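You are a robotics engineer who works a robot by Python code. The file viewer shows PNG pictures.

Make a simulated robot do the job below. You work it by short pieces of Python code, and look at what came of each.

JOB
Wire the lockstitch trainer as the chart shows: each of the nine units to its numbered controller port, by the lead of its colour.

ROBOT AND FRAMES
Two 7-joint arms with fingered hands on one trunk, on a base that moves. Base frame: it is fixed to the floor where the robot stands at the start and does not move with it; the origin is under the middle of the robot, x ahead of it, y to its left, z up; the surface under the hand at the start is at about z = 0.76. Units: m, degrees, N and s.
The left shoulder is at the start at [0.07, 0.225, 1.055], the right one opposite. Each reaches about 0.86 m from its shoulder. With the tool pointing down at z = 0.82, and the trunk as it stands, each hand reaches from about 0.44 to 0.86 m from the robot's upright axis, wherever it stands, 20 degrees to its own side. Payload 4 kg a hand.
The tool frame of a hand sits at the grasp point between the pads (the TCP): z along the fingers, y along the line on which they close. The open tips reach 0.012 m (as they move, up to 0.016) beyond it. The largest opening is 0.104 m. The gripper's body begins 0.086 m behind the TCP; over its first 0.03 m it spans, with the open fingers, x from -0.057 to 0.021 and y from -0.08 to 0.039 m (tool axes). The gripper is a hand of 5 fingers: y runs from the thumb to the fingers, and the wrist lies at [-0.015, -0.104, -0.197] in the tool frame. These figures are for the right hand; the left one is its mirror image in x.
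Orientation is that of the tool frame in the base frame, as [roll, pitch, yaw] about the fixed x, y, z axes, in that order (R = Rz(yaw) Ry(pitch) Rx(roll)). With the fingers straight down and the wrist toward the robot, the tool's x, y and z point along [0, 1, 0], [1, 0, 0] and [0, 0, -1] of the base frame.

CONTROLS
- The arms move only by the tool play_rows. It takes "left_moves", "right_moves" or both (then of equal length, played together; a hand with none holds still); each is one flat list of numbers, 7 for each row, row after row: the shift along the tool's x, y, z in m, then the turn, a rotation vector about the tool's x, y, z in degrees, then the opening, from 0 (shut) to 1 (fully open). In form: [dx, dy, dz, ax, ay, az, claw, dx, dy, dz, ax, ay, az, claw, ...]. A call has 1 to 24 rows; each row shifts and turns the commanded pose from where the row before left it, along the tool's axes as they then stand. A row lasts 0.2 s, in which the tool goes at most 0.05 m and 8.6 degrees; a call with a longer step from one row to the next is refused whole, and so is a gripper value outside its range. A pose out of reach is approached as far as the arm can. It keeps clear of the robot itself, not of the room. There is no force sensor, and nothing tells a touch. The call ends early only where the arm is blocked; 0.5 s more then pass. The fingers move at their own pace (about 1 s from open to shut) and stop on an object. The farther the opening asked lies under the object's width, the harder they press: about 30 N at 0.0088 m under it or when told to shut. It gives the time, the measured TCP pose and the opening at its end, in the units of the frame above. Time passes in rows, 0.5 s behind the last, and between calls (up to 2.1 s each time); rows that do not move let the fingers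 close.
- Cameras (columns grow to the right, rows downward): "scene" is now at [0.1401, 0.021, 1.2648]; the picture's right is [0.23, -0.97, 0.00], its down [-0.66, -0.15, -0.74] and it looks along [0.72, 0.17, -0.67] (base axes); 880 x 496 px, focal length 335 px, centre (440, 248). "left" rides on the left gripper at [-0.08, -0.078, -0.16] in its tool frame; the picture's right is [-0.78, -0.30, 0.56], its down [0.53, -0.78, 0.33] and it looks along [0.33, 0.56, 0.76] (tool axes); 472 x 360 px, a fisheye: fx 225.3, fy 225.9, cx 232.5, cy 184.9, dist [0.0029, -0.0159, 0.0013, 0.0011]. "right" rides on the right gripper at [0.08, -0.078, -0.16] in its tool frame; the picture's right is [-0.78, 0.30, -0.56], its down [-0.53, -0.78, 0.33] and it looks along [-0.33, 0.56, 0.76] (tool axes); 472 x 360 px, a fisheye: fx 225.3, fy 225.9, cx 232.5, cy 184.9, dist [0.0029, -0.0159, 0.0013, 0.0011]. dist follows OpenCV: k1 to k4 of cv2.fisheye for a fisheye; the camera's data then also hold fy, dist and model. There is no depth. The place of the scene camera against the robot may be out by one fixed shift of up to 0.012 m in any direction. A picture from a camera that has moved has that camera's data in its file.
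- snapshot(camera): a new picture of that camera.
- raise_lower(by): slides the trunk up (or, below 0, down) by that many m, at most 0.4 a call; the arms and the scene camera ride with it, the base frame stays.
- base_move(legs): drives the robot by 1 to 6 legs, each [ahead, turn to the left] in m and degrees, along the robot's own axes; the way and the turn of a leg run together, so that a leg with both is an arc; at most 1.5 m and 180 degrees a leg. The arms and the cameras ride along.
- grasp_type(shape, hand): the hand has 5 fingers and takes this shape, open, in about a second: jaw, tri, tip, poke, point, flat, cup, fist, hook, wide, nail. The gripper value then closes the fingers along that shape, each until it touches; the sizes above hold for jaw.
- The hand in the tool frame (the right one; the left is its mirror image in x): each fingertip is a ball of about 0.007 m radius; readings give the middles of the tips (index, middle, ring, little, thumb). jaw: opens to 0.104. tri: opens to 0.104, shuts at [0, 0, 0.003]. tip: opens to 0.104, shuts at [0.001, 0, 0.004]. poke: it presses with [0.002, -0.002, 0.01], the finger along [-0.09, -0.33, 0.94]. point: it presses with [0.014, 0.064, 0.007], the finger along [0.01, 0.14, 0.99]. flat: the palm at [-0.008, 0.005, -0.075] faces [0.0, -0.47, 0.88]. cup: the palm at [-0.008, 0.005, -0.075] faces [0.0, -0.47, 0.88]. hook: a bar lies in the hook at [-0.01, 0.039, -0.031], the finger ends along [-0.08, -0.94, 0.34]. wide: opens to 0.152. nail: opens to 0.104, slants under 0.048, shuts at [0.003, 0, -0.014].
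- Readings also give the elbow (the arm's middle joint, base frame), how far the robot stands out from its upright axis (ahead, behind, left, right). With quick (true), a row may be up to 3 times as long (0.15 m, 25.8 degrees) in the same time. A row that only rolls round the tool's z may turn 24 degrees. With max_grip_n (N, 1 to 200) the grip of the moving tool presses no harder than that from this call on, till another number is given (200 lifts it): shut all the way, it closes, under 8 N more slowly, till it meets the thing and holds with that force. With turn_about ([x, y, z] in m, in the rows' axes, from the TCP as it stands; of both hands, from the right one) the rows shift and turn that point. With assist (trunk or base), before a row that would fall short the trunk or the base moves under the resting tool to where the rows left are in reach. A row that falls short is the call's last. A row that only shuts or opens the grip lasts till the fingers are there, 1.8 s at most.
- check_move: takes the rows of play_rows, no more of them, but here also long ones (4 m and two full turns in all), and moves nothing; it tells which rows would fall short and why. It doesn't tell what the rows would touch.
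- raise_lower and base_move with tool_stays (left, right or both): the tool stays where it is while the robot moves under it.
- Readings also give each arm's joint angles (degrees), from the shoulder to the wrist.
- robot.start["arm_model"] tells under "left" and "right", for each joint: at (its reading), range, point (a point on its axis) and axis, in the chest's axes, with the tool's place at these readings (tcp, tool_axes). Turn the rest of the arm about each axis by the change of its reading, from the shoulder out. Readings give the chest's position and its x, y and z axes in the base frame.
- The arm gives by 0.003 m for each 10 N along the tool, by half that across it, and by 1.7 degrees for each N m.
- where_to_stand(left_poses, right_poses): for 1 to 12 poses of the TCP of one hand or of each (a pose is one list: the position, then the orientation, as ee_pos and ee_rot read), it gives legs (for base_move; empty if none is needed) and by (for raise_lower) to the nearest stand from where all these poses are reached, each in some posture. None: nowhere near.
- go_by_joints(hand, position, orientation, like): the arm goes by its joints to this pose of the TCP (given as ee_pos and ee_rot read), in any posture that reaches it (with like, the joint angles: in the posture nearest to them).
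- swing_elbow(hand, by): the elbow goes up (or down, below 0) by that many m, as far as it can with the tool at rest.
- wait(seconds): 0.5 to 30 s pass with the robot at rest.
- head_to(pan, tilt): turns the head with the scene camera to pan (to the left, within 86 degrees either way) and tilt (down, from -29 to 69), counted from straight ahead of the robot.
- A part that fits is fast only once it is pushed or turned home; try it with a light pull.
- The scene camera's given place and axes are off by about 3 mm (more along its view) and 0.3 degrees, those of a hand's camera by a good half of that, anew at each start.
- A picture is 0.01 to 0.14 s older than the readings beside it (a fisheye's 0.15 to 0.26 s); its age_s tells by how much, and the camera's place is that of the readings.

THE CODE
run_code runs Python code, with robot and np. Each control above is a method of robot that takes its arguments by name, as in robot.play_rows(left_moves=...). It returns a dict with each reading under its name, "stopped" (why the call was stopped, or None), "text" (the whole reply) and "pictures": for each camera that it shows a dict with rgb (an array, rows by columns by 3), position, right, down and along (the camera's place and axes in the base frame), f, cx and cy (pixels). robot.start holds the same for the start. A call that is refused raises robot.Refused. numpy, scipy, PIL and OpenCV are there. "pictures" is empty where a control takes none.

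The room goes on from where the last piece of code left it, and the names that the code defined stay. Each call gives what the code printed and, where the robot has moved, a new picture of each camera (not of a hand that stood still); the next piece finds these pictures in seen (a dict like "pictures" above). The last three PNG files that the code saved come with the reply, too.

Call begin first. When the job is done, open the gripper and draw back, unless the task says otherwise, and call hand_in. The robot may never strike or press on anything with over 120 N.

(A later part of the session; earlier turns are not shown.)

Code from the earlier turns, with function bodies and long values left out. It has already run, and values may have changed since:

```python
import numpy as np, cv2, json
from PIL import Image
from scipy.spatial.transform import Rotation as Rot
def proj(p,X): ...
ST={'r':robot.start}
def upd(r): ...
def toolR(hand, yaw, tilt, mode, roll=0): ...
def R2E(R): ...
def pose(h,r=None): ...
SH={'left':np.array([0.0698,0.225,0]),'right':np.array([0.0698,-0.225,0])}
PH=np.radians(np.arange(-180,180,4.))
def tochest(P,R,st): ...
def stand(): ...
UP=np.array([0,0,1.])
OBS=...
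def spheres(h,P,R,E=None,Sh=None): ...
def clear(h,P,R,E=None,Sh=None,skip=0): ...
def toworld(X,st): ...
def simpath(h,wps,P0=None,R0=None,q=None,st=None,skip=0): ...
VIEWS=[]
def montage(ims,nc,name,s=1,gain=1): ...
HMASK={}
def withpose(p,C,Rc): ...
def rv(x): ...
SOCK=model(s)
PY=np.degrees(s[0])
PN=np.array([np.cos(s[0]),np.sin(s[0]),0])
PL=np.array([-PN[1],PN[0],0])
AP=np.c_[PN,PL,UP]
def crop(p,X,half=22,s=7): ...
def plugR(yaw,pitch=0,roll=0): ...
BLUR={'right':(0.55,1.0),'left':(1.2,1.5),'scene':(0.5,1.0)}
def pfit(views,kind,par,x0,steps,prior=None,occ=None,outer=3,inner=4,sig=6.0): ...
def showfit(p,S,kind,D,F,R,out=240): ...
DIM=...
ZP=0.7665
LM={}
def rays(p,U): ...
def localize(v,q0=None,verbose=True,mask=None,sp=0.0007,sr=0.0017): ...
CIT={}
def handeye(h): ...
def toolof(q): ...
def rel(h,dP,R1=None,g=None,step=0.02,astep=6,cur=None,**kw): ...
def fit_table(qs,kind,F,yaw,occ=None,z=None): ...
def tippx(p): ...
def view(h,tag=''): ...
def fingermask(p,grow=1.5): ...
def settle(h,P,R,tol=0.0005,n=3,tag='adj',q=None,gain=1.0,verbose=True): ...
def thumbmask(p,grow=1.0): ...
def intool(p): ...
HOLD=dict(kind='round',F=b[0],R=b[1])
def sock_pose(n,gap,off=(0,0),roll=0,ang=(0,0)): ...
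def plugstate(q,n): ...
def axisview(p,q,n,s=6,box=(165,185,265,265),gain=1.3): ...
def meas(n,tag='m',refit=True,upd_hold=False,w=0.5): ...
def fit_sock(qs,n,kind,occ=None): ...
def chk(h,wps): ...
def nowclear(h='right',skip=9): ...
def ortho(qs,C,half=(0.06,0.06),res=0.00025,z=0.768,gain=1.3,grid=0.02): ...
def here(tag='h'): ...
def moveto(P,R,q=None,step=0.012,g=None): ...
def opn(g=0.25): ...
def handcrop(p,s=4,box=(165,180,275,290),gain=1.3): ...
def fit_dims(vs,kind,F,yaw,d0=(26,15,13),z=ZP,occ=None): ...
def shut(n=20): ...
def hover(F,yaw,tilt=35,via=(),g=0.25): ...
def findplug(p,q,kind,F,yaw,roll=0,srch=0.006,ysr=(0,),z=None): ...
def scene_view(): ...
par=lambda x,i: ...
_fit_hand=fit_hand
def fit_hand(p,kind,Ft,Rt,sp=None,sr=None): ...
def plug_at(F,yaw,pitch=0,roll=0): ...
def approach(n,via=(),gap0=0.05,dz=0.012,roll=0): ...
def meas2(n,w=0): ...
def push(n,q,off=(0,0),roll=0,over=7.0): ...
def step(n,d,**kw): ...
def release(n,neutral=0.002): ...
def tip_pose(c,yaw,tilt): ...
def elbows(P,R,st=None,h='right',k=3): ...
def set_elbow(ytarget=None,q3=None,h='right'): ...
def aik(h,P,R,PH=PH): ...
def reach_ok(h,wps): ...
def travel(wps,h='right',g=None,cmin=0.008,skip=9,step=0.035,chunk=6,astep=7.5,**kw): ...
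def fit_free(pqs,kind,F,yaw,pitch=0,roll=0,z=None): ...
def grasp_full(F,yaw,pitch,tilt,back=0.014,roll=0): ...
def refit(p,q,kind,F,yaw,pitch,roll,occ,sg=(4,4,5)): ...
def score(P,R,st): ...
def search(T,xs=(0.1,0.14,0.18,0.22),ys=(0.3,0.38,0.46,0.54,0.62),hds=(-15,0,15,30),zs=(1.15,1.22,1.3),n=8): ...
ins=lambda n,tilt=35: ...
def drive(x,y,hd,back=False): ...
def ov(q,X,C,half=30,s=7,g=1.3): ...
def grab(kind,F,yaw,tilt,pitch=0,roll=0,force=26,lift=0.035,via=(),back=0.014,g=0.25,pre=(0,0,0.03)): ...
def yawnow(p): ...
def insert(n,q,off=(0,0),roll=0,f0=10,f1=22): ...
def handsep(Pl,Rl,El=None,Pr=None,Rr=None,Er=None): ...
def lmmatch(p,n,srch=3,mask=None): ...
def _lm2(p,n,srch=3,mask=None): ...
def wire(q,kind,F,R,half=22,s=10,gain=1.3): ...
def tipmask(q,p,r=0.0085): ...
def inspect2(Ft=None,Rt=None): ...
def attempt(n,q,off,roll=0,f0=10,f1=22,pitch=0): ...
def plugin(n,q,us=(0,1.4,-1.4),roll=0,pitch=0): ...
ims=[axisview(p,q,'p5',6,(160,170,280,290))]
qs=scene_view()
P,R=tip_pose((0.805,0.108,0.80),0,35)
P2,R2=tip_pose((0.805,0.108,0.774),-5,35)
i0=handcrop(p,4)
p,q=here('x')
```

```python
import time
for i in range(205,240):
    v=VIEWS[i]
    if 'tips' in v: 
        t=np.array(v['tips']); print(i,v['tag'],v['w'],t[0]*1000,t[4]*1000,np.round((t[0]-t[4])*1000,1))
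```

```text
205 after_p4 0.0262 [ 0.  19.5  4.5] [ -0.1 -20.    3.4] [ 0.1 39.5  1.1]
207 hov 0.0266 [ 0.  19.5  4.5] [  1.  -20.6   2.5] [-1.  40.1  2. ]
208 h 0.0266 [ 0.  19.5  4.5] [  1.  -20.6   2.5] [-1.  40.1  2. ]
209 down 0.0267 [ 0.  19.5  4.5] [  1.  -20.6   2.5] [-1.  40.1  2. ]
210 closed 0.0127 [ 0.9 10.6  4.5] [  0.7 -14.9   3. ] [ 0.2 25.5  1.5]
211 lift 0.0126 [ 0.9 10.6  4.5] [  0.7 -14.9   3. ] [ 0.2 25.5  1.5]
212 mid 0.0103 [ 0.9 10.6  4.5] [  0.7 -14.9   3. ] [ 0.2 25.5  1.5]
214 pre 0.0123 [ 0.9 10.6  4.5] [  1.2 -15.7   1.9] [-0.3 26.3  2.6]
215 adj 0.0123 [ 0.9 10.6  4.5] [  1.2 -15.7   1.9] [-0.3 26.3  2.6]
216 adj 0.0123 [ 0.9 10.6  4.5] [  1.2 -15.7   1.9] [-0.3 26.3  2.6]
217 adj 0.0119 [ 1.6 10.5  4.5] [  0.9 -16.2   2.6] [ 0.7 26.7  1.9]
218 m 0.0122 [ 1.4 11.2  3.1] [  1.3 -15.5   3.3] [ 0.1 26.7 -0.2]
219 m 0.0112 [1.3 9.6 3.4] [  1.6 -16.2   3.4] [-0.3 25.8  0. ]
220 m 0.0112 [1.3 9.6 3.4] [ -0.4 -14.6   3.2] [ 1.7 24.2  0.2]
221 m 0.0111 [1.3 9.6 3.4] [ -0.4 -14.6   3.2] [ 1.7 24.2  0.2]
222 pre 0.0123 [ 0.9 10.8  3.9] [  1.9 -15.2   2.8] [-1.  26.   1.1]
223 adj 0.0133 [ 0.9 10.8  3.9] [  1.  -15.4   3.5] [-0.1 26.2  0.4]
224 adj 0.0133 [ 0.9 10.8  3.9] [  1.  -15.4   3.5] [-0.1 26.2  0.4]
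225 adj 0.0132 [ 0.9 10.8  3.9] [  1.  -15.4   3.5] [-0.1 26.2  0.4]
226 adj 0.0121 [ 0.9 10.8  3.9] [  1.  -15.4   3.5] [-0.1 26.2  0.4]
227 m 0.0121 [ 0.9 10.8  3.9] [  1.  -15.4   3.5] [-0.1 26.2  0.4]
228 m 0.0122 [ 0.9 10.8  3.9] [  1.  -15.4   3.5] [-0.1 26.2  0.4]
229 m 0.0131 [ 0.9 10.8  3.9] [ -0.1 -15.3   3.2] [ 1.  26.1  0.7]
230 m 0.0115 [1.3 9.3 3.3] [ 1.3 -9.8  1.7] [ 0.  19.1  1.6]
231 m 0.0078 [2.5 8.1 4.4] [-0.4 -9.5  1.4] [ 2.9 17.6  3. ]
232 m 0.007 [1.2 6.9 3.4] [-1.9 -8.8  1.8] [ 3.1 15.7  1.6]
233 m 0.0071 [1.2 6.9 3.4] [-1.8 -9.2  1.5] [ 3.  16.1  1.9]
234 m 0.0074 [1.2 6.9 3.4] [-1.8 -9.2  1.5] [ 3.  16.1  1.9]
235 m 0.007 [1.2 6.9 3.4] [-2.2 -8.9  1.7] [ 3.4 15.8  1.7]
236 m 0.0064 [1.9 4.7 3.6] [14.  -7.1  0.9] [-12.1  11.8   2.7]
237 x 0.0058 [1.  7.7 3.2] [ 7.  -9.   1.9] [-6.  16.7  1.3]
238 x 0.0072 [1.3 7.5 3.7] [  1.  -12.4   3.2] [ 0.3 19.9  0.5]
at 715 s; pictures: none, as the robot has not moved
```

```python
Rp=plugR(18.1); Rt=toolR('right',17.7,35,1)
R0=Rt.T@Rp; F0=np.array([10.2,-1.6,13.6])/1000
F0,R0,_=_fit_hand(VIEWS[211],'round',F0,R0,(1.5,1.0,0.12),(0.6,0.6,3))
def scan(v,kind,Ft,Rt,pitches,yaw0=0):
    q=intool(v); piv=np.array([-0.014,0,0.002]); out=[]
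    for pt in pitches:
        def par(x,i):
            R=Rt@rv(np.radians([0,0,x[2]]))@rv(np.radians([0,-pt,0])); return DIM[kind],Ft+Rt@(piv+np.r_[x[:2],0]/1000)-R@piv,R
        x,sd,rms,Ss=pfit([q],kind,par,[0,0,yaw0+0.41*pt],[.2,.2,.6],prior=lambda x:x/[2,1,30],occ=[thumbmask(v)])
        print(pt,np.round(x,1),rms); out.append(showfit(q,Ss[0],kind,*par(x,0)))
    return out
print('lift'); scan(VIEWS[211],'round',F0,R0,[-10,0,10])
print('214'); o1=scan(VIEWS[214],'round',F0,R0,[0,7,14,21,28],-8)
print('223'); o2=scan(VIEWS[223],'round',F0,R0,[0,7,14,21,28,35],-14)
montage(o2,6,'a.png')
```

```text
in hand d [-0.1 -0.4 -0.   0.6 -0.3  1.7] sd [0.1 0.1 0.1 0.6 0.5 0.3] rms 2.26
lift
-10 [ 0.5 -0.1 -4.7] 2.44
0 [0. 0. 0.] 2.25
10 [-0.   0.   4.2] 2.3
214
0 [ 0.9  0.2 -8.6] 2.11
7 [ 0.9  0.3 -5.6] 1.94
14 [ 1.   0.3 -2.5] 1.88
21 [0.7 0.4 0.6] 2.05
28 [-0.   0.4  3.8] 2.12
223
0 [ -0.3   1.2 -16.9] 2.0
7 [  0.5   0.6 -14. ] 1.94
14 [  1.1   0.4 -11.4] 1.87
21 [ 1.2  0.4 -8.3] 1.84
28 [ 0.6  0.5 -4.7] 1.8
35 [ 0.4  0.5 -1.5] 1.81
at 715 s; pictures: a.png
```

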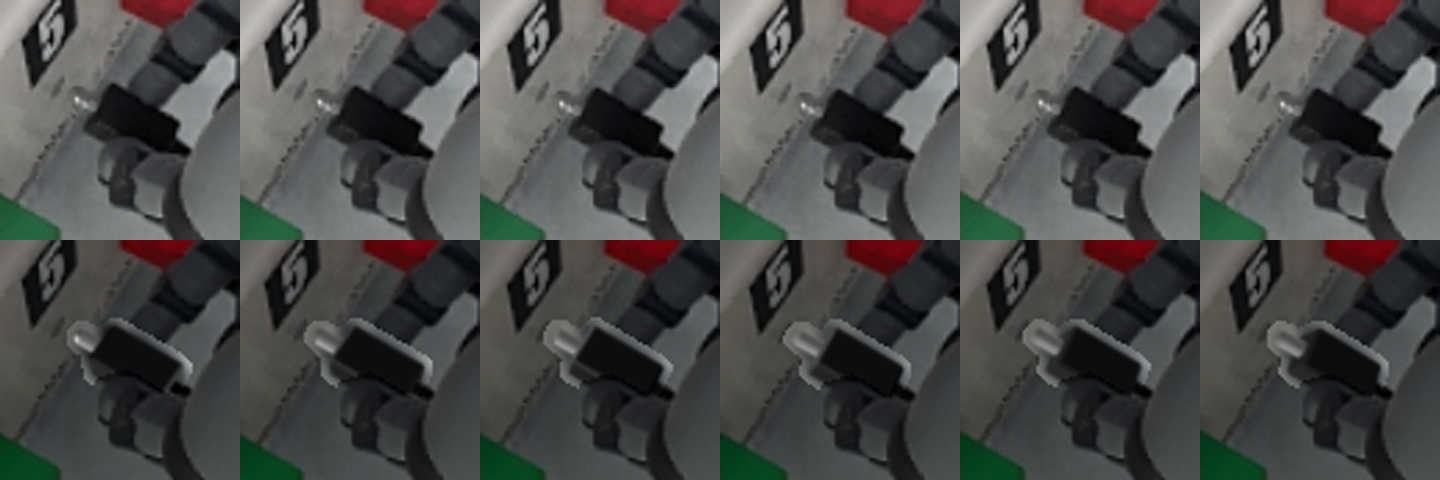

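```python
def fit_hand(p,kind,Ft,Rt,sp=None,sr=None): return _fit_hand(p,kind,Ft,Rt,(1.5,1.0,0.12),(0.3,8,0.25))
p1,q1=p,q
rel('right',np.array([-0.015,0.02,0.01]),step=0.01)
p,q=here('x')
ims=[]
for rl in (0,90):
    F,yaw,im=findplug(p,q,'round',(0.817,0.102),-24,roll=rl,srch=0.003); ims.append(im)
    x,im2=fit_free([(p1,q1),(p,q)],'round',F,yaw,0,rl); ims+=im2
montage(ims,6,'a.png')
```

```text
plug [817.8 102.4 -24.5] sd [0.11 0.15 0.35] rms 0.82
 free fit [817.6 102.4 765.8 -25.    2.7  -0.7] sd [0.2 0.2 0.4 0.5 1.5 1. ] rms 0.79
 plug [817.6 102.5 -24.5] sd [0.13 0.12 0.39] rms 1.11
 free fit [817.5 102.8 766.7 -24.5   2.   94.2] sd [0.2 0.2 0.3 0.5 1.3 0.8] rms 0.99
at 716 s; pictures: scene, right, a.png
```

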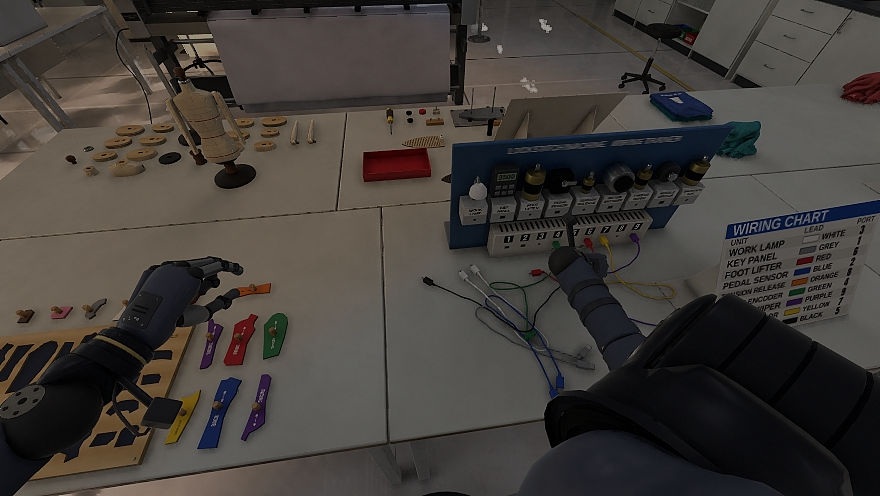

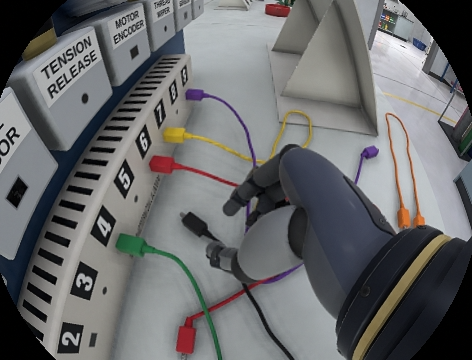

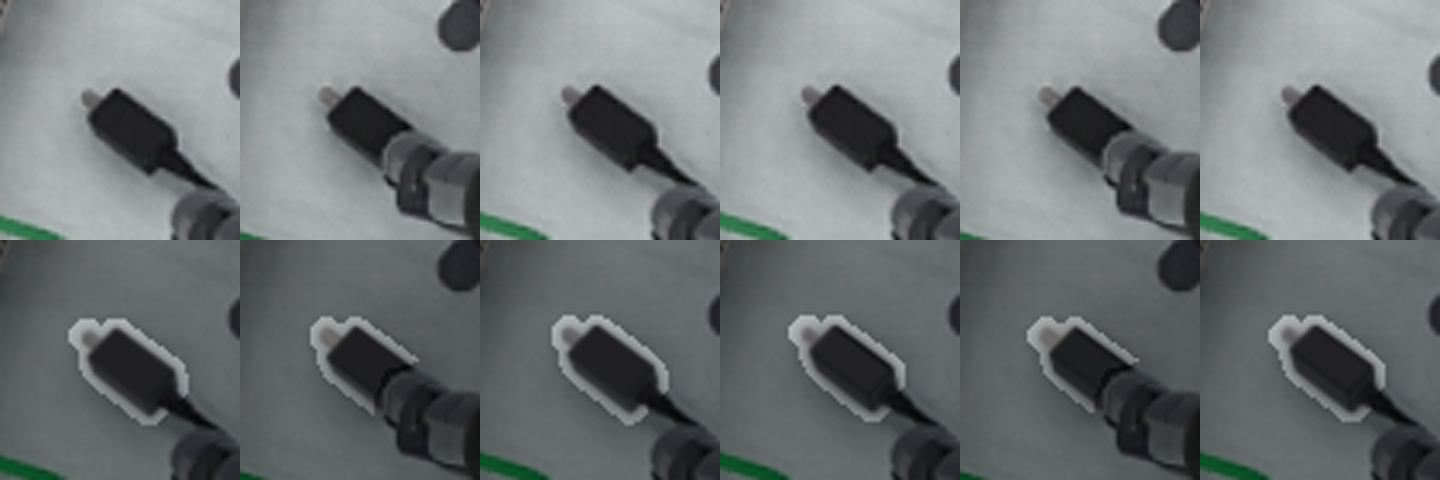

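```python
F=np.array([0.8178,0.1024,ZP]); yaw=-24.5
P,R=grasp_full(F,yaw,0,38)
print(simpath('right',[(P+np.array([-0.015,0,0.025]),R),(P+UP*0.015,R),(P,R),(P+UP*0.02,R)]))
print(simpath('right',[(P+np.array([-0.015,0,0.025]),R),(P+UP*0.015,R),(P,R),(P+UP*0.02,R)],skip=9))
r_=grab('round',F,yaw,38,force=15,lift=0.02,pre=(-0.015,0,0.025))
```

```text
{'ok': np.True_, 'margin': 22, 'jump': 9, 'clear': (0.001, 'table', 0), 'q': array([ 16.,  29.,  17.,  46., -32., -67., 146.])}
{'ok': np.True_, 'margin': 22, 'jump': 9, 'clear': (0.027, 'units', 13), 'q': array([ 16.,  29.,  17.,  46., -32., -67., 146.])}
 travel err [ 1.4  1.  -1.6] q [18, 29, 17, 43, -33, -66, 146] clear (0.025, 'units', 13)
 refit [817.4 102.8 -23. ] rms 1.23
 off [1.1 0.7 1. ]
 off [0.7 1.1 0.7]
 shut w 0.006 tips [0.0007 0.0115 0.0037] [ 0.0009 -0.0134  0.0032]
 refit [818.4 103.  -23.8] rms 1.54
 in hand d [-0.1  0.5 -0.   0.1  6.   0. ] sd [0.1 0.1 0.1 0.3 0.7 0.2] rms 2.01
 hold F [ 8.7 -0.9 15.8]
at 724 s; pictures: scene, right, a.png
```

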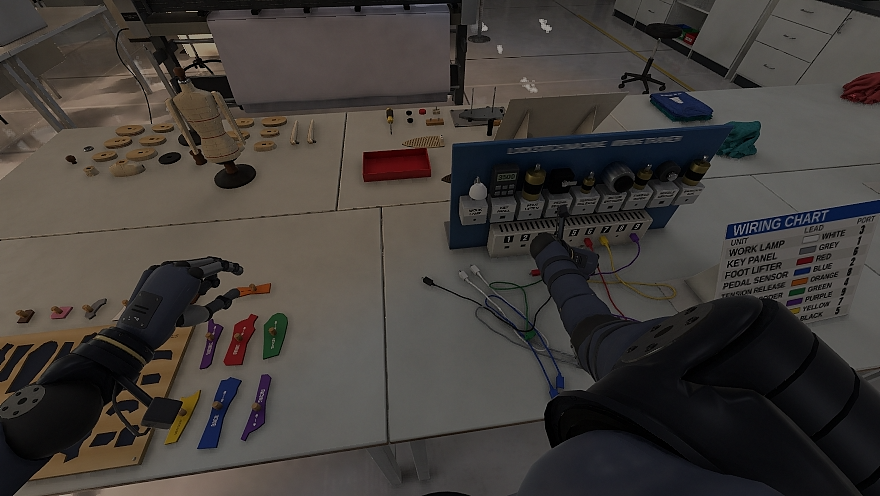

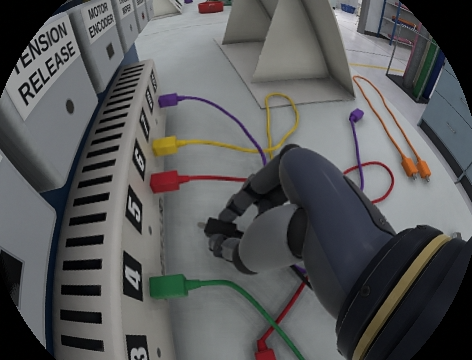

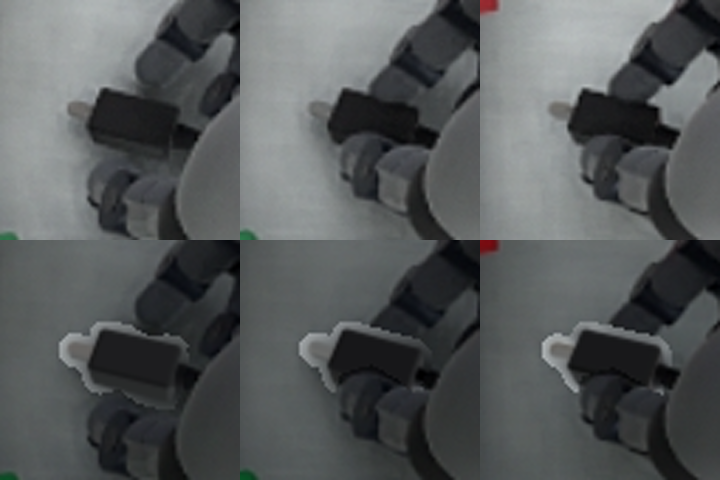

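```python
vc,vl=VIEWS[-2],VIEWS[-1]; print(vc['tag'],vl['tag'],vc['tips'][0],vc['tips'][4],vl['tips'][0],vl['tips'][4])
a,b=[np.clip(cv2.resize(v['rgb'][205:255,190:255],None,fx=9,fy=9,interpolation=cv2.INTER_CUBIC).astype(float)*2,0,255).astype(np.uint8) for v in (vc,vl)]
g=lambda im:cv2.cvtColor(im,cv2.COLOR_RGB2GRAY)
montage([a,b,np.dstack([g(a),g(b),g(b)])],3,'a.png',0.8)
qc=localize(vc,verbose=False,mask=fingermask(vc).astype(np.uint8)); Pt,Rt=toolof(qc)
F0=Rt.T@(np.array([0.8184,0.103,ZP])-Pt); R0=Rt.T@plugR(-23.8)
for v in (vc,vl): _fit_hand(v,'round',F0,R0,(1.5,1.0,0.12),(0.3,0.3,3))
print(np.round(Rot.from_matrix(toolR('right',0,38,1)@R0).as_rotvec(degrees=True),1))
```

```text
closed lift [0.0007, 0.0115, 0.0037] [0.0009, -0.0134, 0.0032] [0.0007, 0.0115, 0.0037] [-0.0005, -0.0144, 0.0038]
 in hand d [-0.  -0.1  0.   0.   0.1  0. ] sd [0.1 0.1 0.1 0.3 0.3 0.5] rms 1.51
 in hand d [ 0.   0.3 -0.   0.   0.1  2.7] sd [0.1 0.1 0.1 0.3 0.3 0.4] rms 2.05
[-0.2 -0.  -0.9]
at 724 s; pictures: a.png
```

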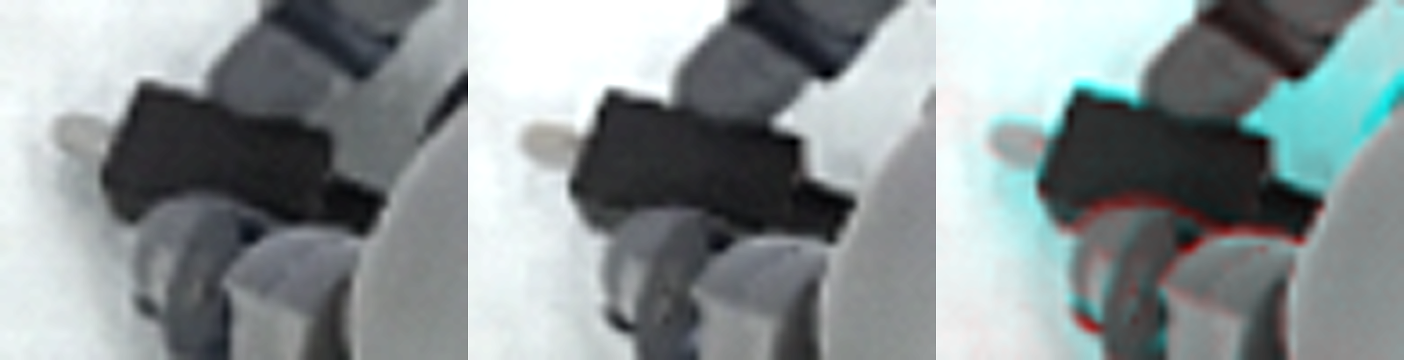

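```python
def tipd(p):
    t=np.array(p['tips']); return float((t[0]-t[4])@HOLD['R'][:,0])*1000
def holdtilt(): 
    a=HOLD['R'][:,0]; return np.degrees(np.arctan2(a[2],a[0]))
def fit_hand(p,kind,Ft,Rt,sp=None,sr=None):
    if p.get('tag')=='lift':
        c=_fit_hand(p,kind,Ft,Rt,(1.5,1.0,0.12),(0.6,0.6,3)); HOLD['R']=c[1]; HOLD['d']=tipd(p); return c
    dd=tipd(p)-HOLD['d']
    if abs(dd)>1.6:
        print(' tips skew %.1f'%dd); piv=np.array([-0.014,0,0.002]); R=Rt@rv(np.array([0,0,dd/18.])); Ft=Ft+Rt@piv-R@piv; Rt=R; HOLD['d']+=dd
    c=_fit_hand(p,kind,Ft,Rt,(1.5,1.0,0.12),(0.3,5,0.8)); a=c[1][:,0]; print('   tilt in hand %.1f'%np.degrees(np.arctan2(a[2],a[0]))); return c
c=fit_hand(vl,'round',F0,R0); HOLD.update(F=c[0],R=c[1]); print(holdtilt())
def attempt(n,q,off,roll=0,f0=None,f1=22,pitch=0):
    NL=DIM[HOLD['kind']][3]; f0=f0 or HOLD.get('f0',15)
    q=settle('right',*sock_pose(n,0.0045,off,roll,(0,pitch)),q=q,tol=0.0012,n=2,verbose=False,gain=0.9)
    c=fit_hand(VIEWS[-1],HOLD['kind'],HOLD['F'],HOLD['R']); HOLD.update(F=c[0],R=c[1])
    q=settle('right',*sock_pose(n,0.003,off,roll,(0,pitch)),q=q,tol=0.0006,n=3,verbose=False,gain=0.9); e,a=plugstate(q,n); c=e[0]; ims=[axisview(VIEWS[-1],q,n,3)]; last=c; res='stall'; e0=e; log=[]; hard=False
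    for k in range(18):
        st=(2.5 if k<2 else 1.8) if not hard else (3.5 if last<NL-2 else 2.2)
        cor=np.clip((np.array(off)*1000-e0[1:])*0.6,-0.8,0.8)
        rel('right',AP@np.r_[st,cor]/1000,step=0.0015,max_grip_n=f1 if hard else f0); c+=st
        p,q,e0,e1,x,rms=meas2(n); ims.append(axisview(p,q,n,3)); log.append('%.0f:%.1f/%.1f(%.1f,%.1f)w%.0f'%(c,e0[0],e1[0],e0[1],e0[2],p['w']*1000))
        if not hard:
            if e1[0]>3.2 and e0[0]>3.2 and e0[0]-e1[0]<1.3: hard=True
            elif c>5.5 and (e1[0]<2.3 or c>9 or e0[0]-e1[0]>1.8): res='blocked'; break
        if e1[0]>NL-0.3 and c-e0[0]>5 and e1[0]-last<0.7: res='ok'; break
        if c-e0[0]>11 or x[0]<-4 or p['w']<0.0085: break
        last=e1[0]
    print(' ',res,' '.join(log),'slip',np.round(x,1))
    HOLD['c']=c; d0=e1[0]
    if res=='ok':
        back=c-e0[0]+4.5; rel('right',-PN*back/1000,step=0.002); HOLD['c']-=back
        p,q,e0,e1,x,rms=meas2(n,0.5); ims.append(axisview(p,q,n,3)); print(' pull: cmd %.1f hand %.1f plug %.1f (was %.1f)'%(HOLD['c'],e0[0],e1[0],d0))
        HOLD['neutral']=(e0[0]-HOLD['c'])/1000
        if not(e1[0]>d0-1.3 and e1[0]>NL-0.8): res='loose'
    montage(ims[:1]+ims[1:][-4:],5,'b.png',0.9); return res
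p,q=approach('p5',gap0=0.03,dz=0.0)
```

```text
in hand d [-0.   0.4 -0.   0.   0.3  2.8] sd [0.1 0.1 0.1 0.6 0.5 0.4] rms 2.02
38.24239676321057
 travel err [ 1.5 -0.4  0.1] q [1, 35, 18, 60, -17, -50, 126] clear (0.053, 'units', 13)
 in hand d [ 0.4 -0.1 -0.   0.  -1.3 -0.7] sd [0.2 0.1 0.1 0.3 1.4 0.6] rms 1.79
   tilt in hand 37.0
 tip in/left/up [-13.5  -1.4   1.3] yaw/pitch/roll [-0.4 -1.4 -0.3]
at 726 s; pictures: scene, right, a.png
```

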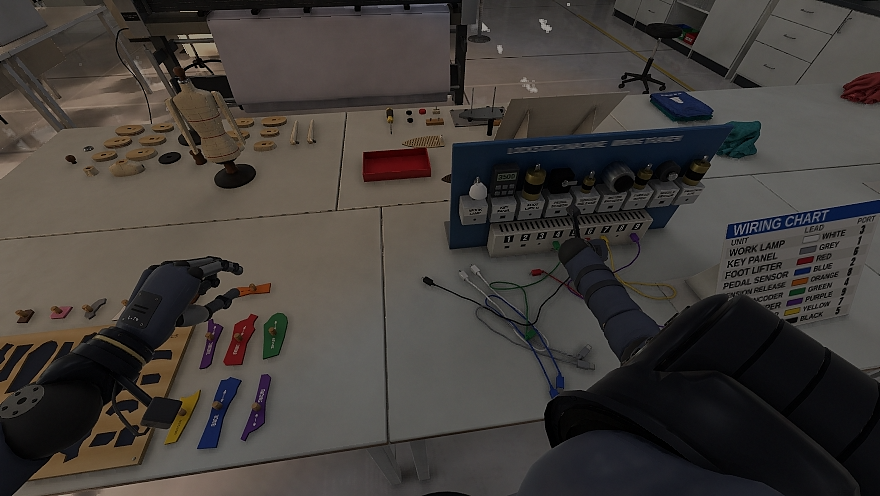

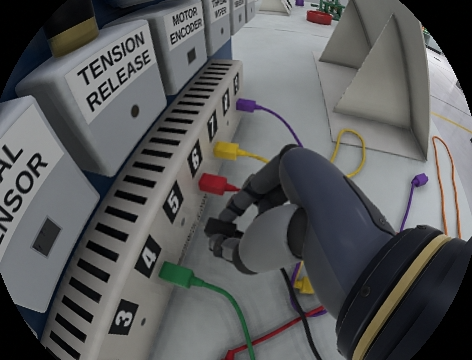

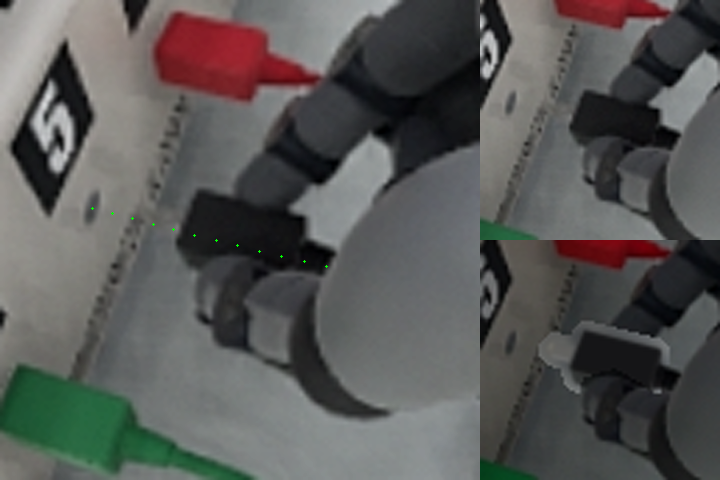

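```python
plugin('p5',q,us=(0,-1.4,1.4))
```

```text
try 0
 in hand d [ 0.9 -0.7 -0.  -0.  -1.  -0.1] sd [0.1 0.1 0.1 0.3 1.3 0.6] rms 1.81
   tilt in hand 36.0
 tip in/left/up [-3.6 -0.3 -0.5] yaw/pitch/roll [-0.   0.1  0.1]
  stall -1:-2.3/-2.3(-0.5,0.5)w7 slip [ 0.  -0.1 -0.9]
RESULT p5 stall
at 732 s; pictures: scene, right, b.png
```

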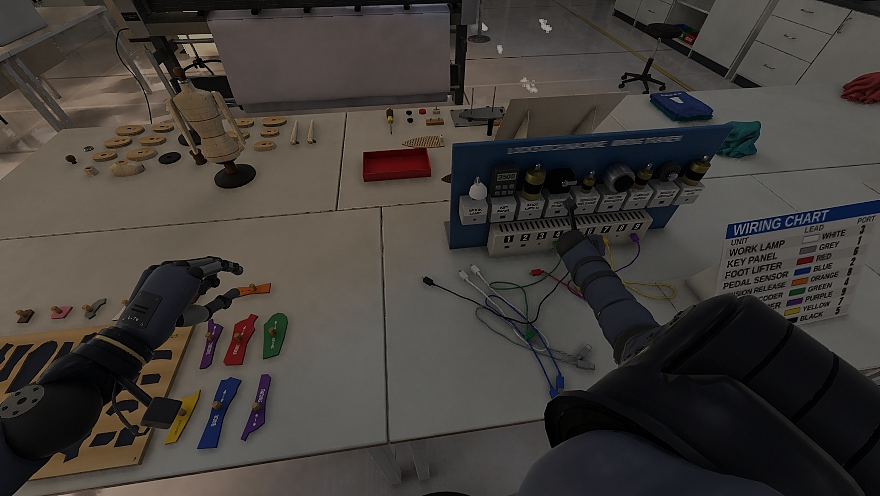

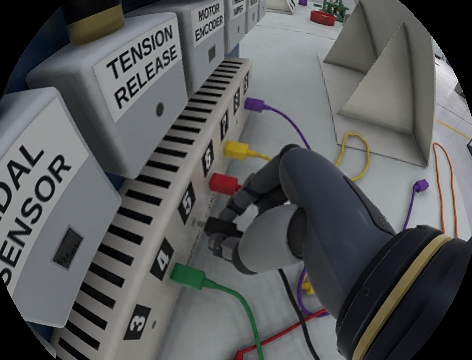

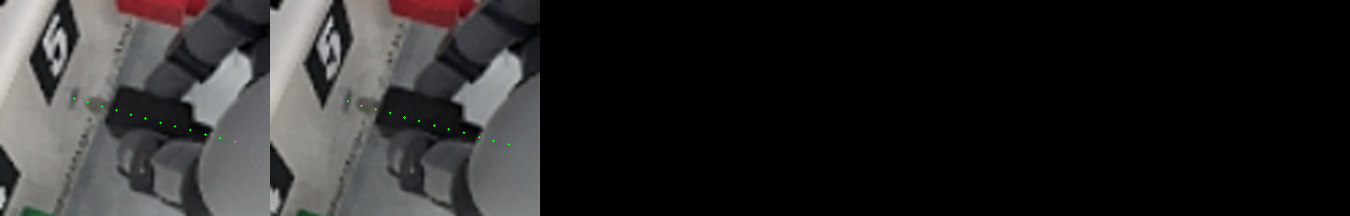

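```python
def attempt(n,q,off,roll=0,f0=None,f1=22,pitch=0):
    NL=DIM[HOLD['kind']][3]; f0=f0 or HOLD.get('f0',15)
    q=settle('right',*sock_pose(n,0.0045,off,roll,(0,pitch)),q=q,tol=0.0012,n=2,verbose=False,gain=0.9)
    c=fit_hand(VIEWS[-1],HOLD['kind'],HOLD['F'],HOLD['R']); HOLD.update(F=c[0],R=c[1])
    q=settle('right',*sock_pose(n,0.003,off,roll,(0,pitch)),q=q,tol=0.0006,n=3,verbose=False,gain=0.9); e,a=plugstate(q,n); c=e[0]; ims=[axisview(VIEWS[-1],q,n,3)]; last=c; res='stall'; e0=e; log=[]; hard=False
    gap=lambda p:(p['tips'][0][1]-p['tips'][4][1])*1000; g0=gap(VIEWS[-1])
    for k in range(18):
        st=(2.5 if k<2 else 1.8) if not hard else (3.5 if last<NL-2 else 2.2)
        cor=np.clip((np.array(off)*1000-e0[1:])*0.6,-0.8,0.8)
        rel('right',AP@np.r_[st,cor]/1000,step=0.0015,max_grip_n=f1 if hard else f0); c+=st
        p,q,e0,e1,x,rms=meas2(n); ims.append(axisview(p,q,n,3)); log.append('%.0f:%.1f/%.1f(%.1f,%.1f)g%.0f'%(c,e0[0],e1[0],e0[1],e0[2],gap(p)))
        if not hard:
            if e1[0]>3.2 and e0[0]>3.2 and e0[0]-e1[0]<1.3: hard=True
            elif c>5.5 and (e1[0]<2.3 or c>9 or e0[0]-e1[0]>1.8): res='blocked'; break
        if e1[0]>NL-0.3 and c-e0[0]>5 and e1[0]-last<0.7: res='ok'; break
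        if c-e0[0]>11 or x[0]<-4 or gap(p)<g0-5: break
        last=e1[0]
    print(' ',res,' '.join(log),'slip',np.round(x,1))
    HOLD['c']=c; d0=e1[0]
    if res=='ok':
        back=c-e0[0]+4.5; rel('right',-PN*back/1000,step=0.002); HOLD['c']-=back
        p,q,e0,e1,x,rms=meas2(n,0.5); ims.append(axisview(p,q,n,3)); print(' pull: cmd %.1f hand %.1f plug %.1f (was %.1f)'%(HOLD['c'],e0[0],e1[0],d0))
        HOLD['neutral']=(e0[0]-HOLD['c'])/1000
        if not(e1[0]>d0-1.3 and e1[0]>NL-0.8): res='loose'
    montage(ims[:1]+ims[1:][-4:],5,'b.png',0.9); return res
p,q=here('pre')
plugin('p5',q,us=(0,-1.4,1.4))
```

```text
try 0
 in hand d [-0.1  0.  -0.   0.  -0.3 -0.1] sd [0.1 0.1 0.1 0.3 1.3 0.5] rms 1.82
   tilt in hand 35.6
 tip in/left/up [-2.9  0.  -0.2] yaw/pitch/roll [ 0.3 -0.2  0.1]
  blocked -0:-1.2/-1.6(-0.1,0.6)g25 2:0.8/0.3(0.6,0.7)g24 4:3.0/2.3(0.2,0.5)g24 6:4.3/2.5(-1.0,-0.7)g24 slip [-1.8 -0.   1.6]
try -1.4
 tips skew 1.8
 in hand d [-0.1 -0.1 -0.   0.  -9.5 -1.5] sd [0.1 0.1 0.1 0.3 1.5 0.6] rms 1.89
   tilt in hand 26.1
 tip in/left/up [-2.6 -0.7 -1.6] yaw/pitch/roll [ 0.1 -0.3  0.1]
  blocked -0:-0.4/-0.5(-1.5,-2.1)g24 2:1.1/1.0(-0.7,-1.9)g24 4:2.5/1.9(0.0,-1.2)g25 6:3.7/2.5(-1.5,0.0)g24 8:4.3/2.7(-1.7,-0.0)g24 10:4.7/2.5(-1.5,-0.7)g24 slip [-2.2  0.4  4.2]
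try 1.4
 tips skew -4.5
 in hand d [-0.1 -0.  -0.   0.1 16.2  1.7] sd [0.1 0.1 0.1 0.3 1.3 0.6] rms 2.19
   tilt in hand 42.6
 tip in/left/up [-3.3  0.3  1. ] yaw/pitch/roll [-0.2  0.1  0.1]
  blocked -1:-0.8/-1.1(0.0,2.2)g25 2:0.2/-0.2(0.2,1.1)g25 3:2.0/1.2(0.3,2.0)g24 5:3.6/0.8(0.6,2.2)g24 7:4.1/1.1(-0.1,0.8)g23 slip [-2.1  0.1 15.7]
RESULT p5 blocked
at 763 s; pictures: scene, right, b.png
```

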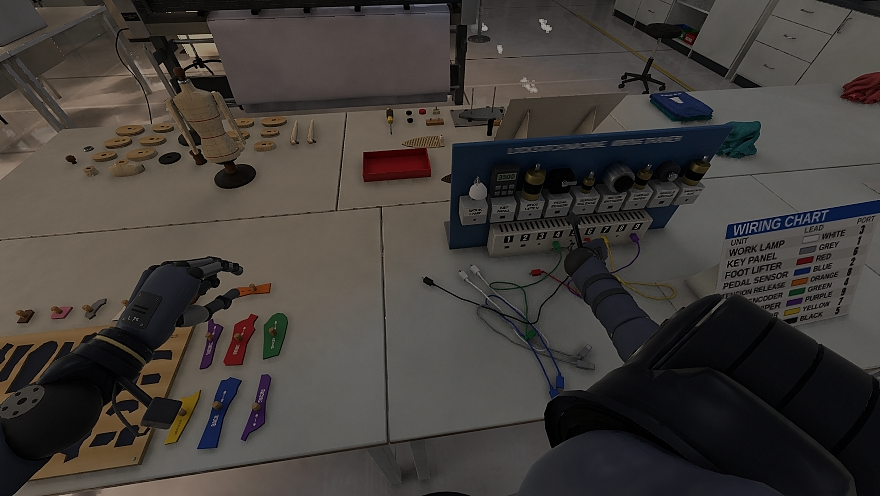

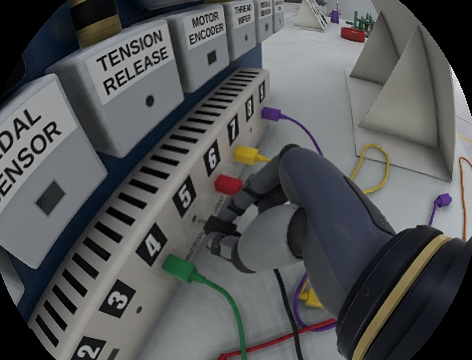

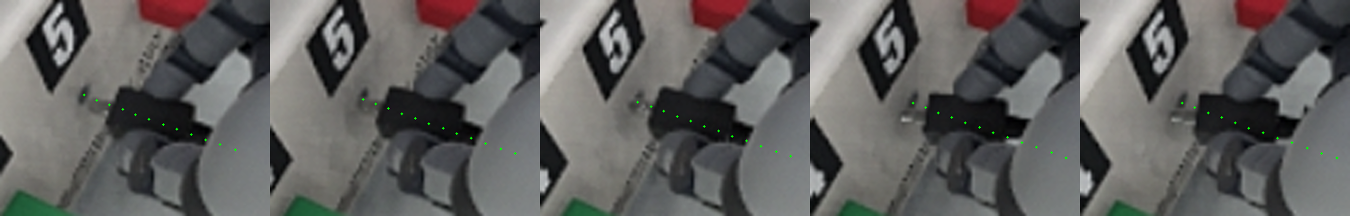

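```python
rel('right',-PN*0.008,step=0.004); p,q=here('x')
print(HMASK.keys(),BLUR)
print(OBS if len(str(OBS))<2000 else str(OBS)[:2000]); print(pose('left'),ST['r']['left_joint angles'])
montage([handcrop(p,5)],1,'a.png')
```

```text
dict_keys(['right', 'left', 'scene']) {'right': (0.55, 1.0), 'left': (1.2, 1.5), 'scene': (0.5, 1.0)}
{'table': (array([0.8529, 0.1122, 0.7   ]), array([[ 0.9969, -0.0787,  0.    ],
       [ 0.0787,  0.9969,  0.    ],
       [ 0.    ,  0.    ,  1.    ]]), array([0.44, 1.5 , 0.06])), 'ctl': (array([0.8927, 0.1154, 0.8052]), array([[ 0.9969, -0.0787,  0.    ],
       [ 0.0787,  0.9969,  0.    ],
       [ 0.    ,  0.    ,  1.    ]]), array([0.03 , 0.235, 0.052])), 'units': (array([0.8877, 0.115 , 0.9802]), array([[ 0.9969, -0.0787,  0.    ],
       [ 0.0787,  0.9969,  0.    ],
       [ 0.    ,  0.    ,  1.    ]]), array([0.028, 0.335, 0.08 ])), 'lamp': (array([0.8335, 0.4086, 1.0332]), array([[ 0.9969, -0.0787,  0.    ],
       [ 0.0787,  0.9969,  0.    ],
       [ 0.    ,  0.    ,  1.    ]]), array([0.021, 0.021, 0.02 ])), 'board': (array([0.9177, 0.1173, 0.9452]), array([[ 0.9969, -0.0787,  0.    ],
       [ 0.0787,  0.9969,  0.    ],
       [ 0.    ,  0.    ,  1.    ]]), array([0.012, 0.365, 0.19 ])), 'chart': (array([ 0.6455, -0.315 ,  0.8925]), array([[ 0.8656, -0.1477,  0.4785],
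       [ 0.125 ,  0.989 ,  0.0792],
       [-0.4849, -0.0087,  0.8745]]), array([0.006, 0.215, 0.155])), 'knit': (array([ 1.04, -1.3 ,  0.9 ]), array([[1., 0., 0.],
       [0., 1., 0.],
       [0., 0., 1.]]), array([0.12, 0.23, 0.15])), 'ring': (array([ 0.7 , -1.05,  0.8 ]), array([[1., 0., 0.],
       [0., 1., 0.],
       [0., 0., 1.]]), array([0.15, 0.2 , 0.06]))}
(array([0.5333, 0.8301, 1.0991]), array([[ 0.3255,  0.6313,  0.7039],
       [ 0.9454, -0.2297, -0.2312],
       [ 0.0157,  0.7407, -0.6716]])) [56.6, 50.5, -78.6, 113.6, -24.2, -11.4, 89.3]
at 764 s; pictures: scene, right, a.png
```

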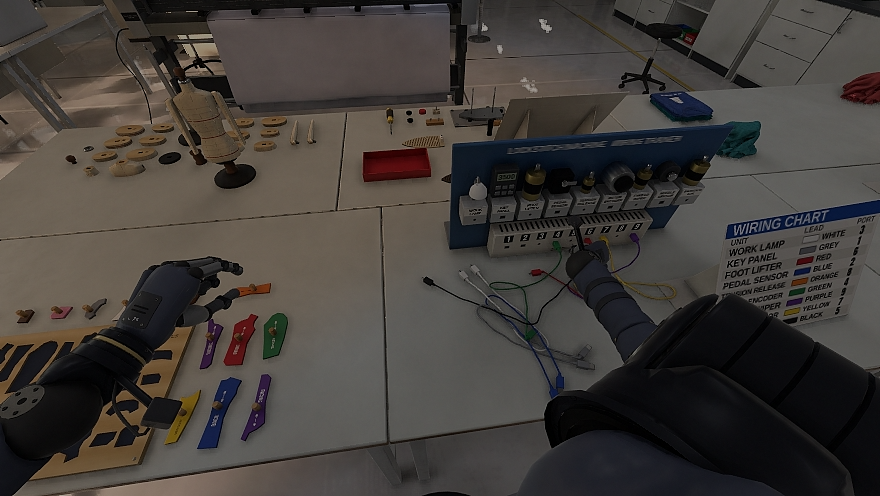

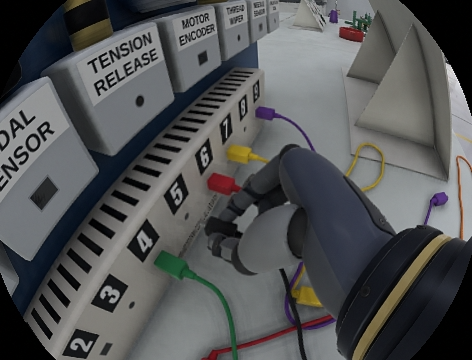

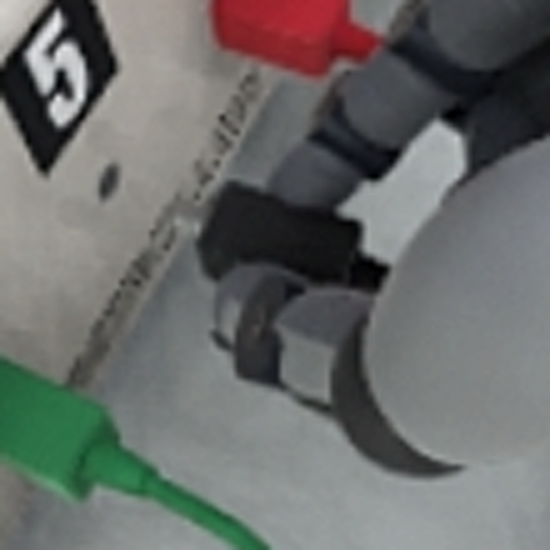

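```python
print(list(LM)[:60])
def armsph(h):
    return spheres(h,*pose(h),np.array(ST['r'][h+'_elbow']),toworld(SH[h],stand()))
PL0=[v for v in VIEWS if v['cam']=='left'][-1]
def leftsearch(T,N=6000,az=(48,68),el=(12,28),dd=(0.22,0.36),seed=0,XR=None,n=6):
    rg=np.random.default_rng(seed); st=stand(); XR,rR=XR or armsph('right'); t,Rc=CIT['left']; out=[]; qn=np.array(ST['r']['left_joint angles'])
    for i in range(N):
        a,e,d=np.radians(rg.uniform(*az)),np.radians(rg.uniform(*el)),rg.uniform(*dd)
        u=-PN*np.cos(a)*np.cos(e)+PL*np.sin(a)*np.cos(e)+UP*np.sin(e); C=T+d*u
        z=-u; x=np.cross(z,UP); x/=np.linalg.norm(x); B=np.c_[x,np.cross(z,x),z]
        Rcam=B@rv(np.array([0,0,rg.uniform(-np.pi,np.pi)]))@rv(np.r_[rg.uniform(-0.6,0.6,2),0])
        R=Rcam@Rc.T; P=C-R@t
        c=clear('left',P,R)
        if c[0]<0.035: continue
        uv=proj(withpose(PL0,C,Rcam),np.array([T,T-PN*0.04,T+UP*0.04,T+PN*0.01+PL*0.04]))
        if (uv<30).any() or (uv>[440,330]).any() or HMASK['left'][uv[:,1].astype(int),uv[:,0].astype(int)].any(): continue
        o=aik('left',*tochest(P,R,st),PH[::2])
        if o is None: continue
        Q,M,El,W=o; m=np.minimum.reduce([M[:,0],Q[:,0,3]-22,Q[:,0,1]+18]); 
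        if m.max()<10: continue
        k=np.argmin(np.where(m>=10,np.linalg.norm(Q[:,0]-qn,axis=1),1e9))
        X,r=spheres('left',P,R,toworld(El[k],st),toworld(SH['left'],st)); g=(np.linalg.norm(X[:,None]-XR[None],axis=-1)-r[:,None]-rR[None]).min()
        c=clear('left',P,R,toworld(El[k],st),toworld(SH['left'],st))
        if g<0.04 or c[0]<0.035: continue
        out.append(dict(P=P,R=R,d=d,az=np.degrees(a),el=np.degrees(e),g=g,c=c,q=Q[k,0],m=m[k],uv=uv[0],cost=d+0.002*np.degrees(e)-0.5*min(g,0.08)-0.5*min(c[0],0.06)))
    out.sort(key=lambda o:o['cost']); print(len(out))
    for o in out[:n]: print(np.round(o['P'],3),np.round(R2E(o['R'])),'d %.2f az %.0f el %.0f g %.3f'%(o['d'],o['az'],o['el'],o['g']),o['c'],np.round(o['q']),round(o['m']),np.round(o['uv']))
    return out
t0=time.time(); LO=leftsearch(SOCK['p5']-PN*0.012); print(time.time()-t0)
```

```text
['d1', 'p1', 't1', 'u1', 'd2', 'p2', 't2', 'u2', 'd3', 'p3', 't3', 'u3', 'd4', 'p4', 't4', 'u4', 'd5', 'p5', 't5', 'u5', 'd6', 'p6', 't6', 'u6', 'd7', 'p7', 't7', 'u7', 'd8', 'p8', 't8', 'u8', 'd9', 'p9', 't9', 'u9']
0
1.808948040008545
at 764 s; pictures: none, as the robot has not moved
```

```python
N=len(VIEWS); print([(i,VIEWS[i]['tag']) for i in range(N-42,N)])
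```

```text
[(242, 'x'), (243, 'h'), (244, 'down'), (245, 'down'), (246, 'closed'), (247, 'lift'), (248, 'pre'), (249, 'adj'), (250, 'adj'), (251, 'adj'), (252, 'adj'), (253, 'adj'), (254, 'm'), (255, 'pre'), (256, 'adj'), (257, 'adj'), (258, 'm'), (259, 'm'), (260, 'm'), (261, 'm'), (262, 'pre'), (263, 'adj'), (264, 'adj'), (265, 'adj'), (266, 'adj'), (267, 'm'), (268, 'm'), (269, 'm'), (270, 'm'), (271, 'm'), (272, 'm'), (273, 'pre'), (274, 'adj'), (275, 'adj'), (276, 'adj'), (277, 'm'), (278, 'm'), (279, 'm'), (280, 'm'), (281, 'm'), (282, 'pre'), (283, 'x')]
at 764 s; pictures: none, as the robot has not moved
```

```python
def zs(i,n='p5',half=20,s=7,gain=1.7):
    v=VIEWS[i]; im=np.clip(crop(v['loc'],SOCK[n]-PN*0.008,half,s).astype(float)*gain,0,255).astype(np.uint8)
    t=np.array(v['tips']); cv2.putText(im,'%d %s'%(i,np.round((t[0]-t[4])*1000,1)),(3,14),0,0.45,(255,0,0),1); return im
montage([zs(i) for i in (257,258,259,260,261,262,266,268,270,272,273,276,278,279,280)],5,'a.png')
```

```text
at 764 s; pictures: a.png
```

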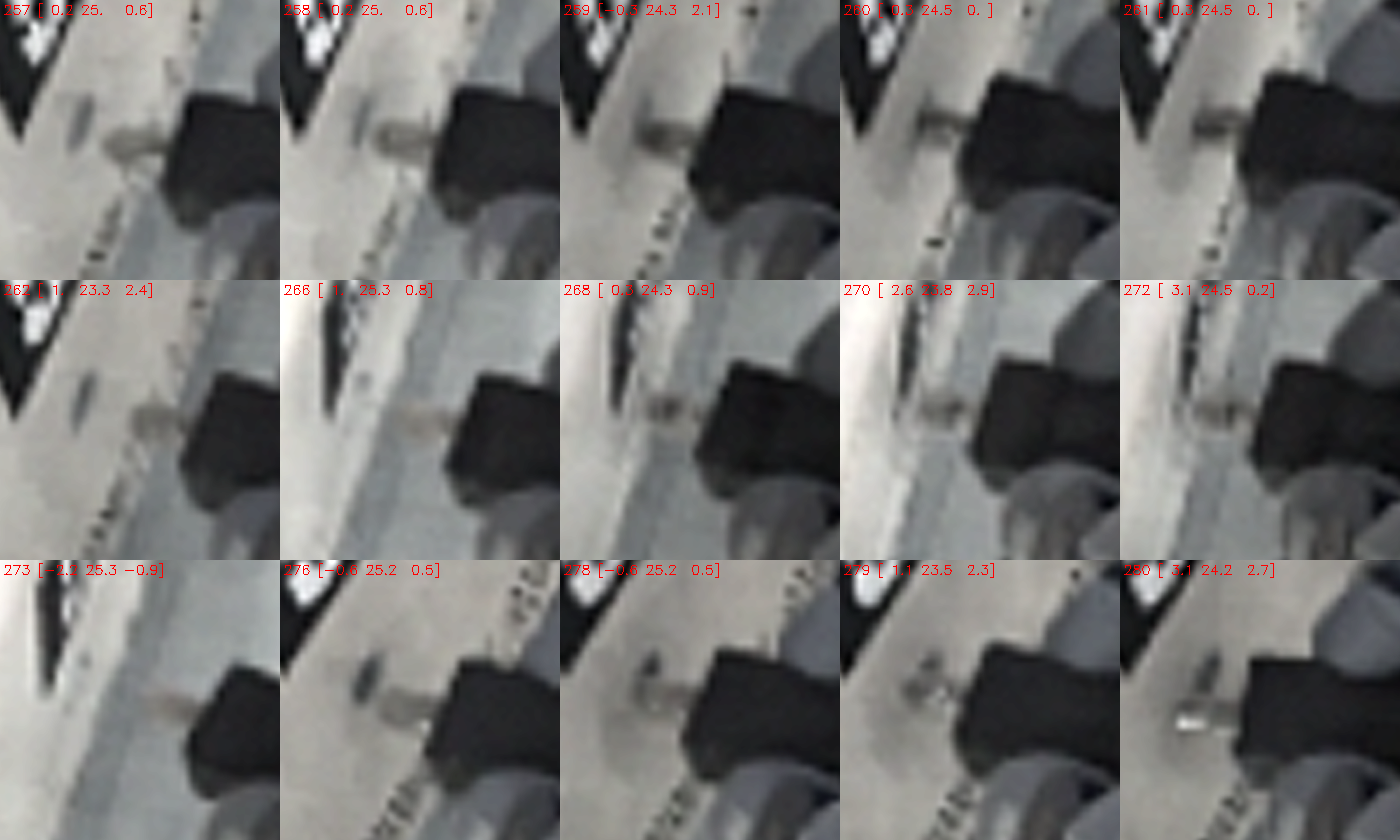

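```python
print(DIM)
def wire(q,kind,F,R,X=None,half=24,s=12,gain=1.7):
    D=DIM[kind]; X=F if X is None else X; im=np.clip(crop(q,X,half,s).astype(float)*gain,0,255).astype(np.uint8); u0=proj(q,X)-half
    def ln(a,b,c=(0,255,0)):
        u=(proj(q,F+np.array([a,b])@R.T/1000)-u0)*s; cv2.line(im,tuple(np.round(u[0]).astype(int).tolist()),tuple(np.round(u[1]).astype(int).tolist()),c,1)
    L,W,H,NL=D[:4]; w,h=W/2,H/2
    for a,b in [((0,w,h),(0,-w,h)),((0,w,h),(0,w,-h)),((0,w,h),(-L,w,h)),((0,-w,h),(-L,-w,h)),((0,w,-h),(-L,w,-h)),((-L,w,h),(-L,-w,h))]: ln(a,b)
    ln((0,0,0),(NL,0,0),(255,0,0)); return im
v=VIEWS[257]['loc']
a=wire(v,'round',SOCK['p5']+AP@np.array([-12.2,0,-0.2])/1000,plugR(PY))
x,ims=fit_sock([v],'p6','round',[fingermask(VIEWS[257])])
b=wire(v,'round',SOCK['p6']+AP@x[:3]/1000,plugR(PY+x[3],x[4],x[5]))
v=VIEWS[242]['loc']; c=wire(v,'round',np.array([0.8178,0.1024,ZP]),plugR(-24.5))
montage([a,b,c],3,'a.png',0.85)
```

```text
{'rect': array([26.1, 14.8, 12.6, 13. , 11.7,  7.6,  1. ,  1.5,  1. ,  4. , 10. ]), 'round': array([26.1, 14.5, 12.6,  9.3,  5.3,  5.3,  1. ,  1.5,  0.8,  4. , 10. ]), 'big': array([26.1, 14.5, 12.6,  9.3,  5.3,  5.3,  1. ,  1.5,  0.8,  4. , 10. ])}
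 seated p6 body front in/left/up [-0.5  0.1 -0. ] ang [-0.7 -0.2  1.8] rms 1.46
at 764 s; pictures: a.png
```

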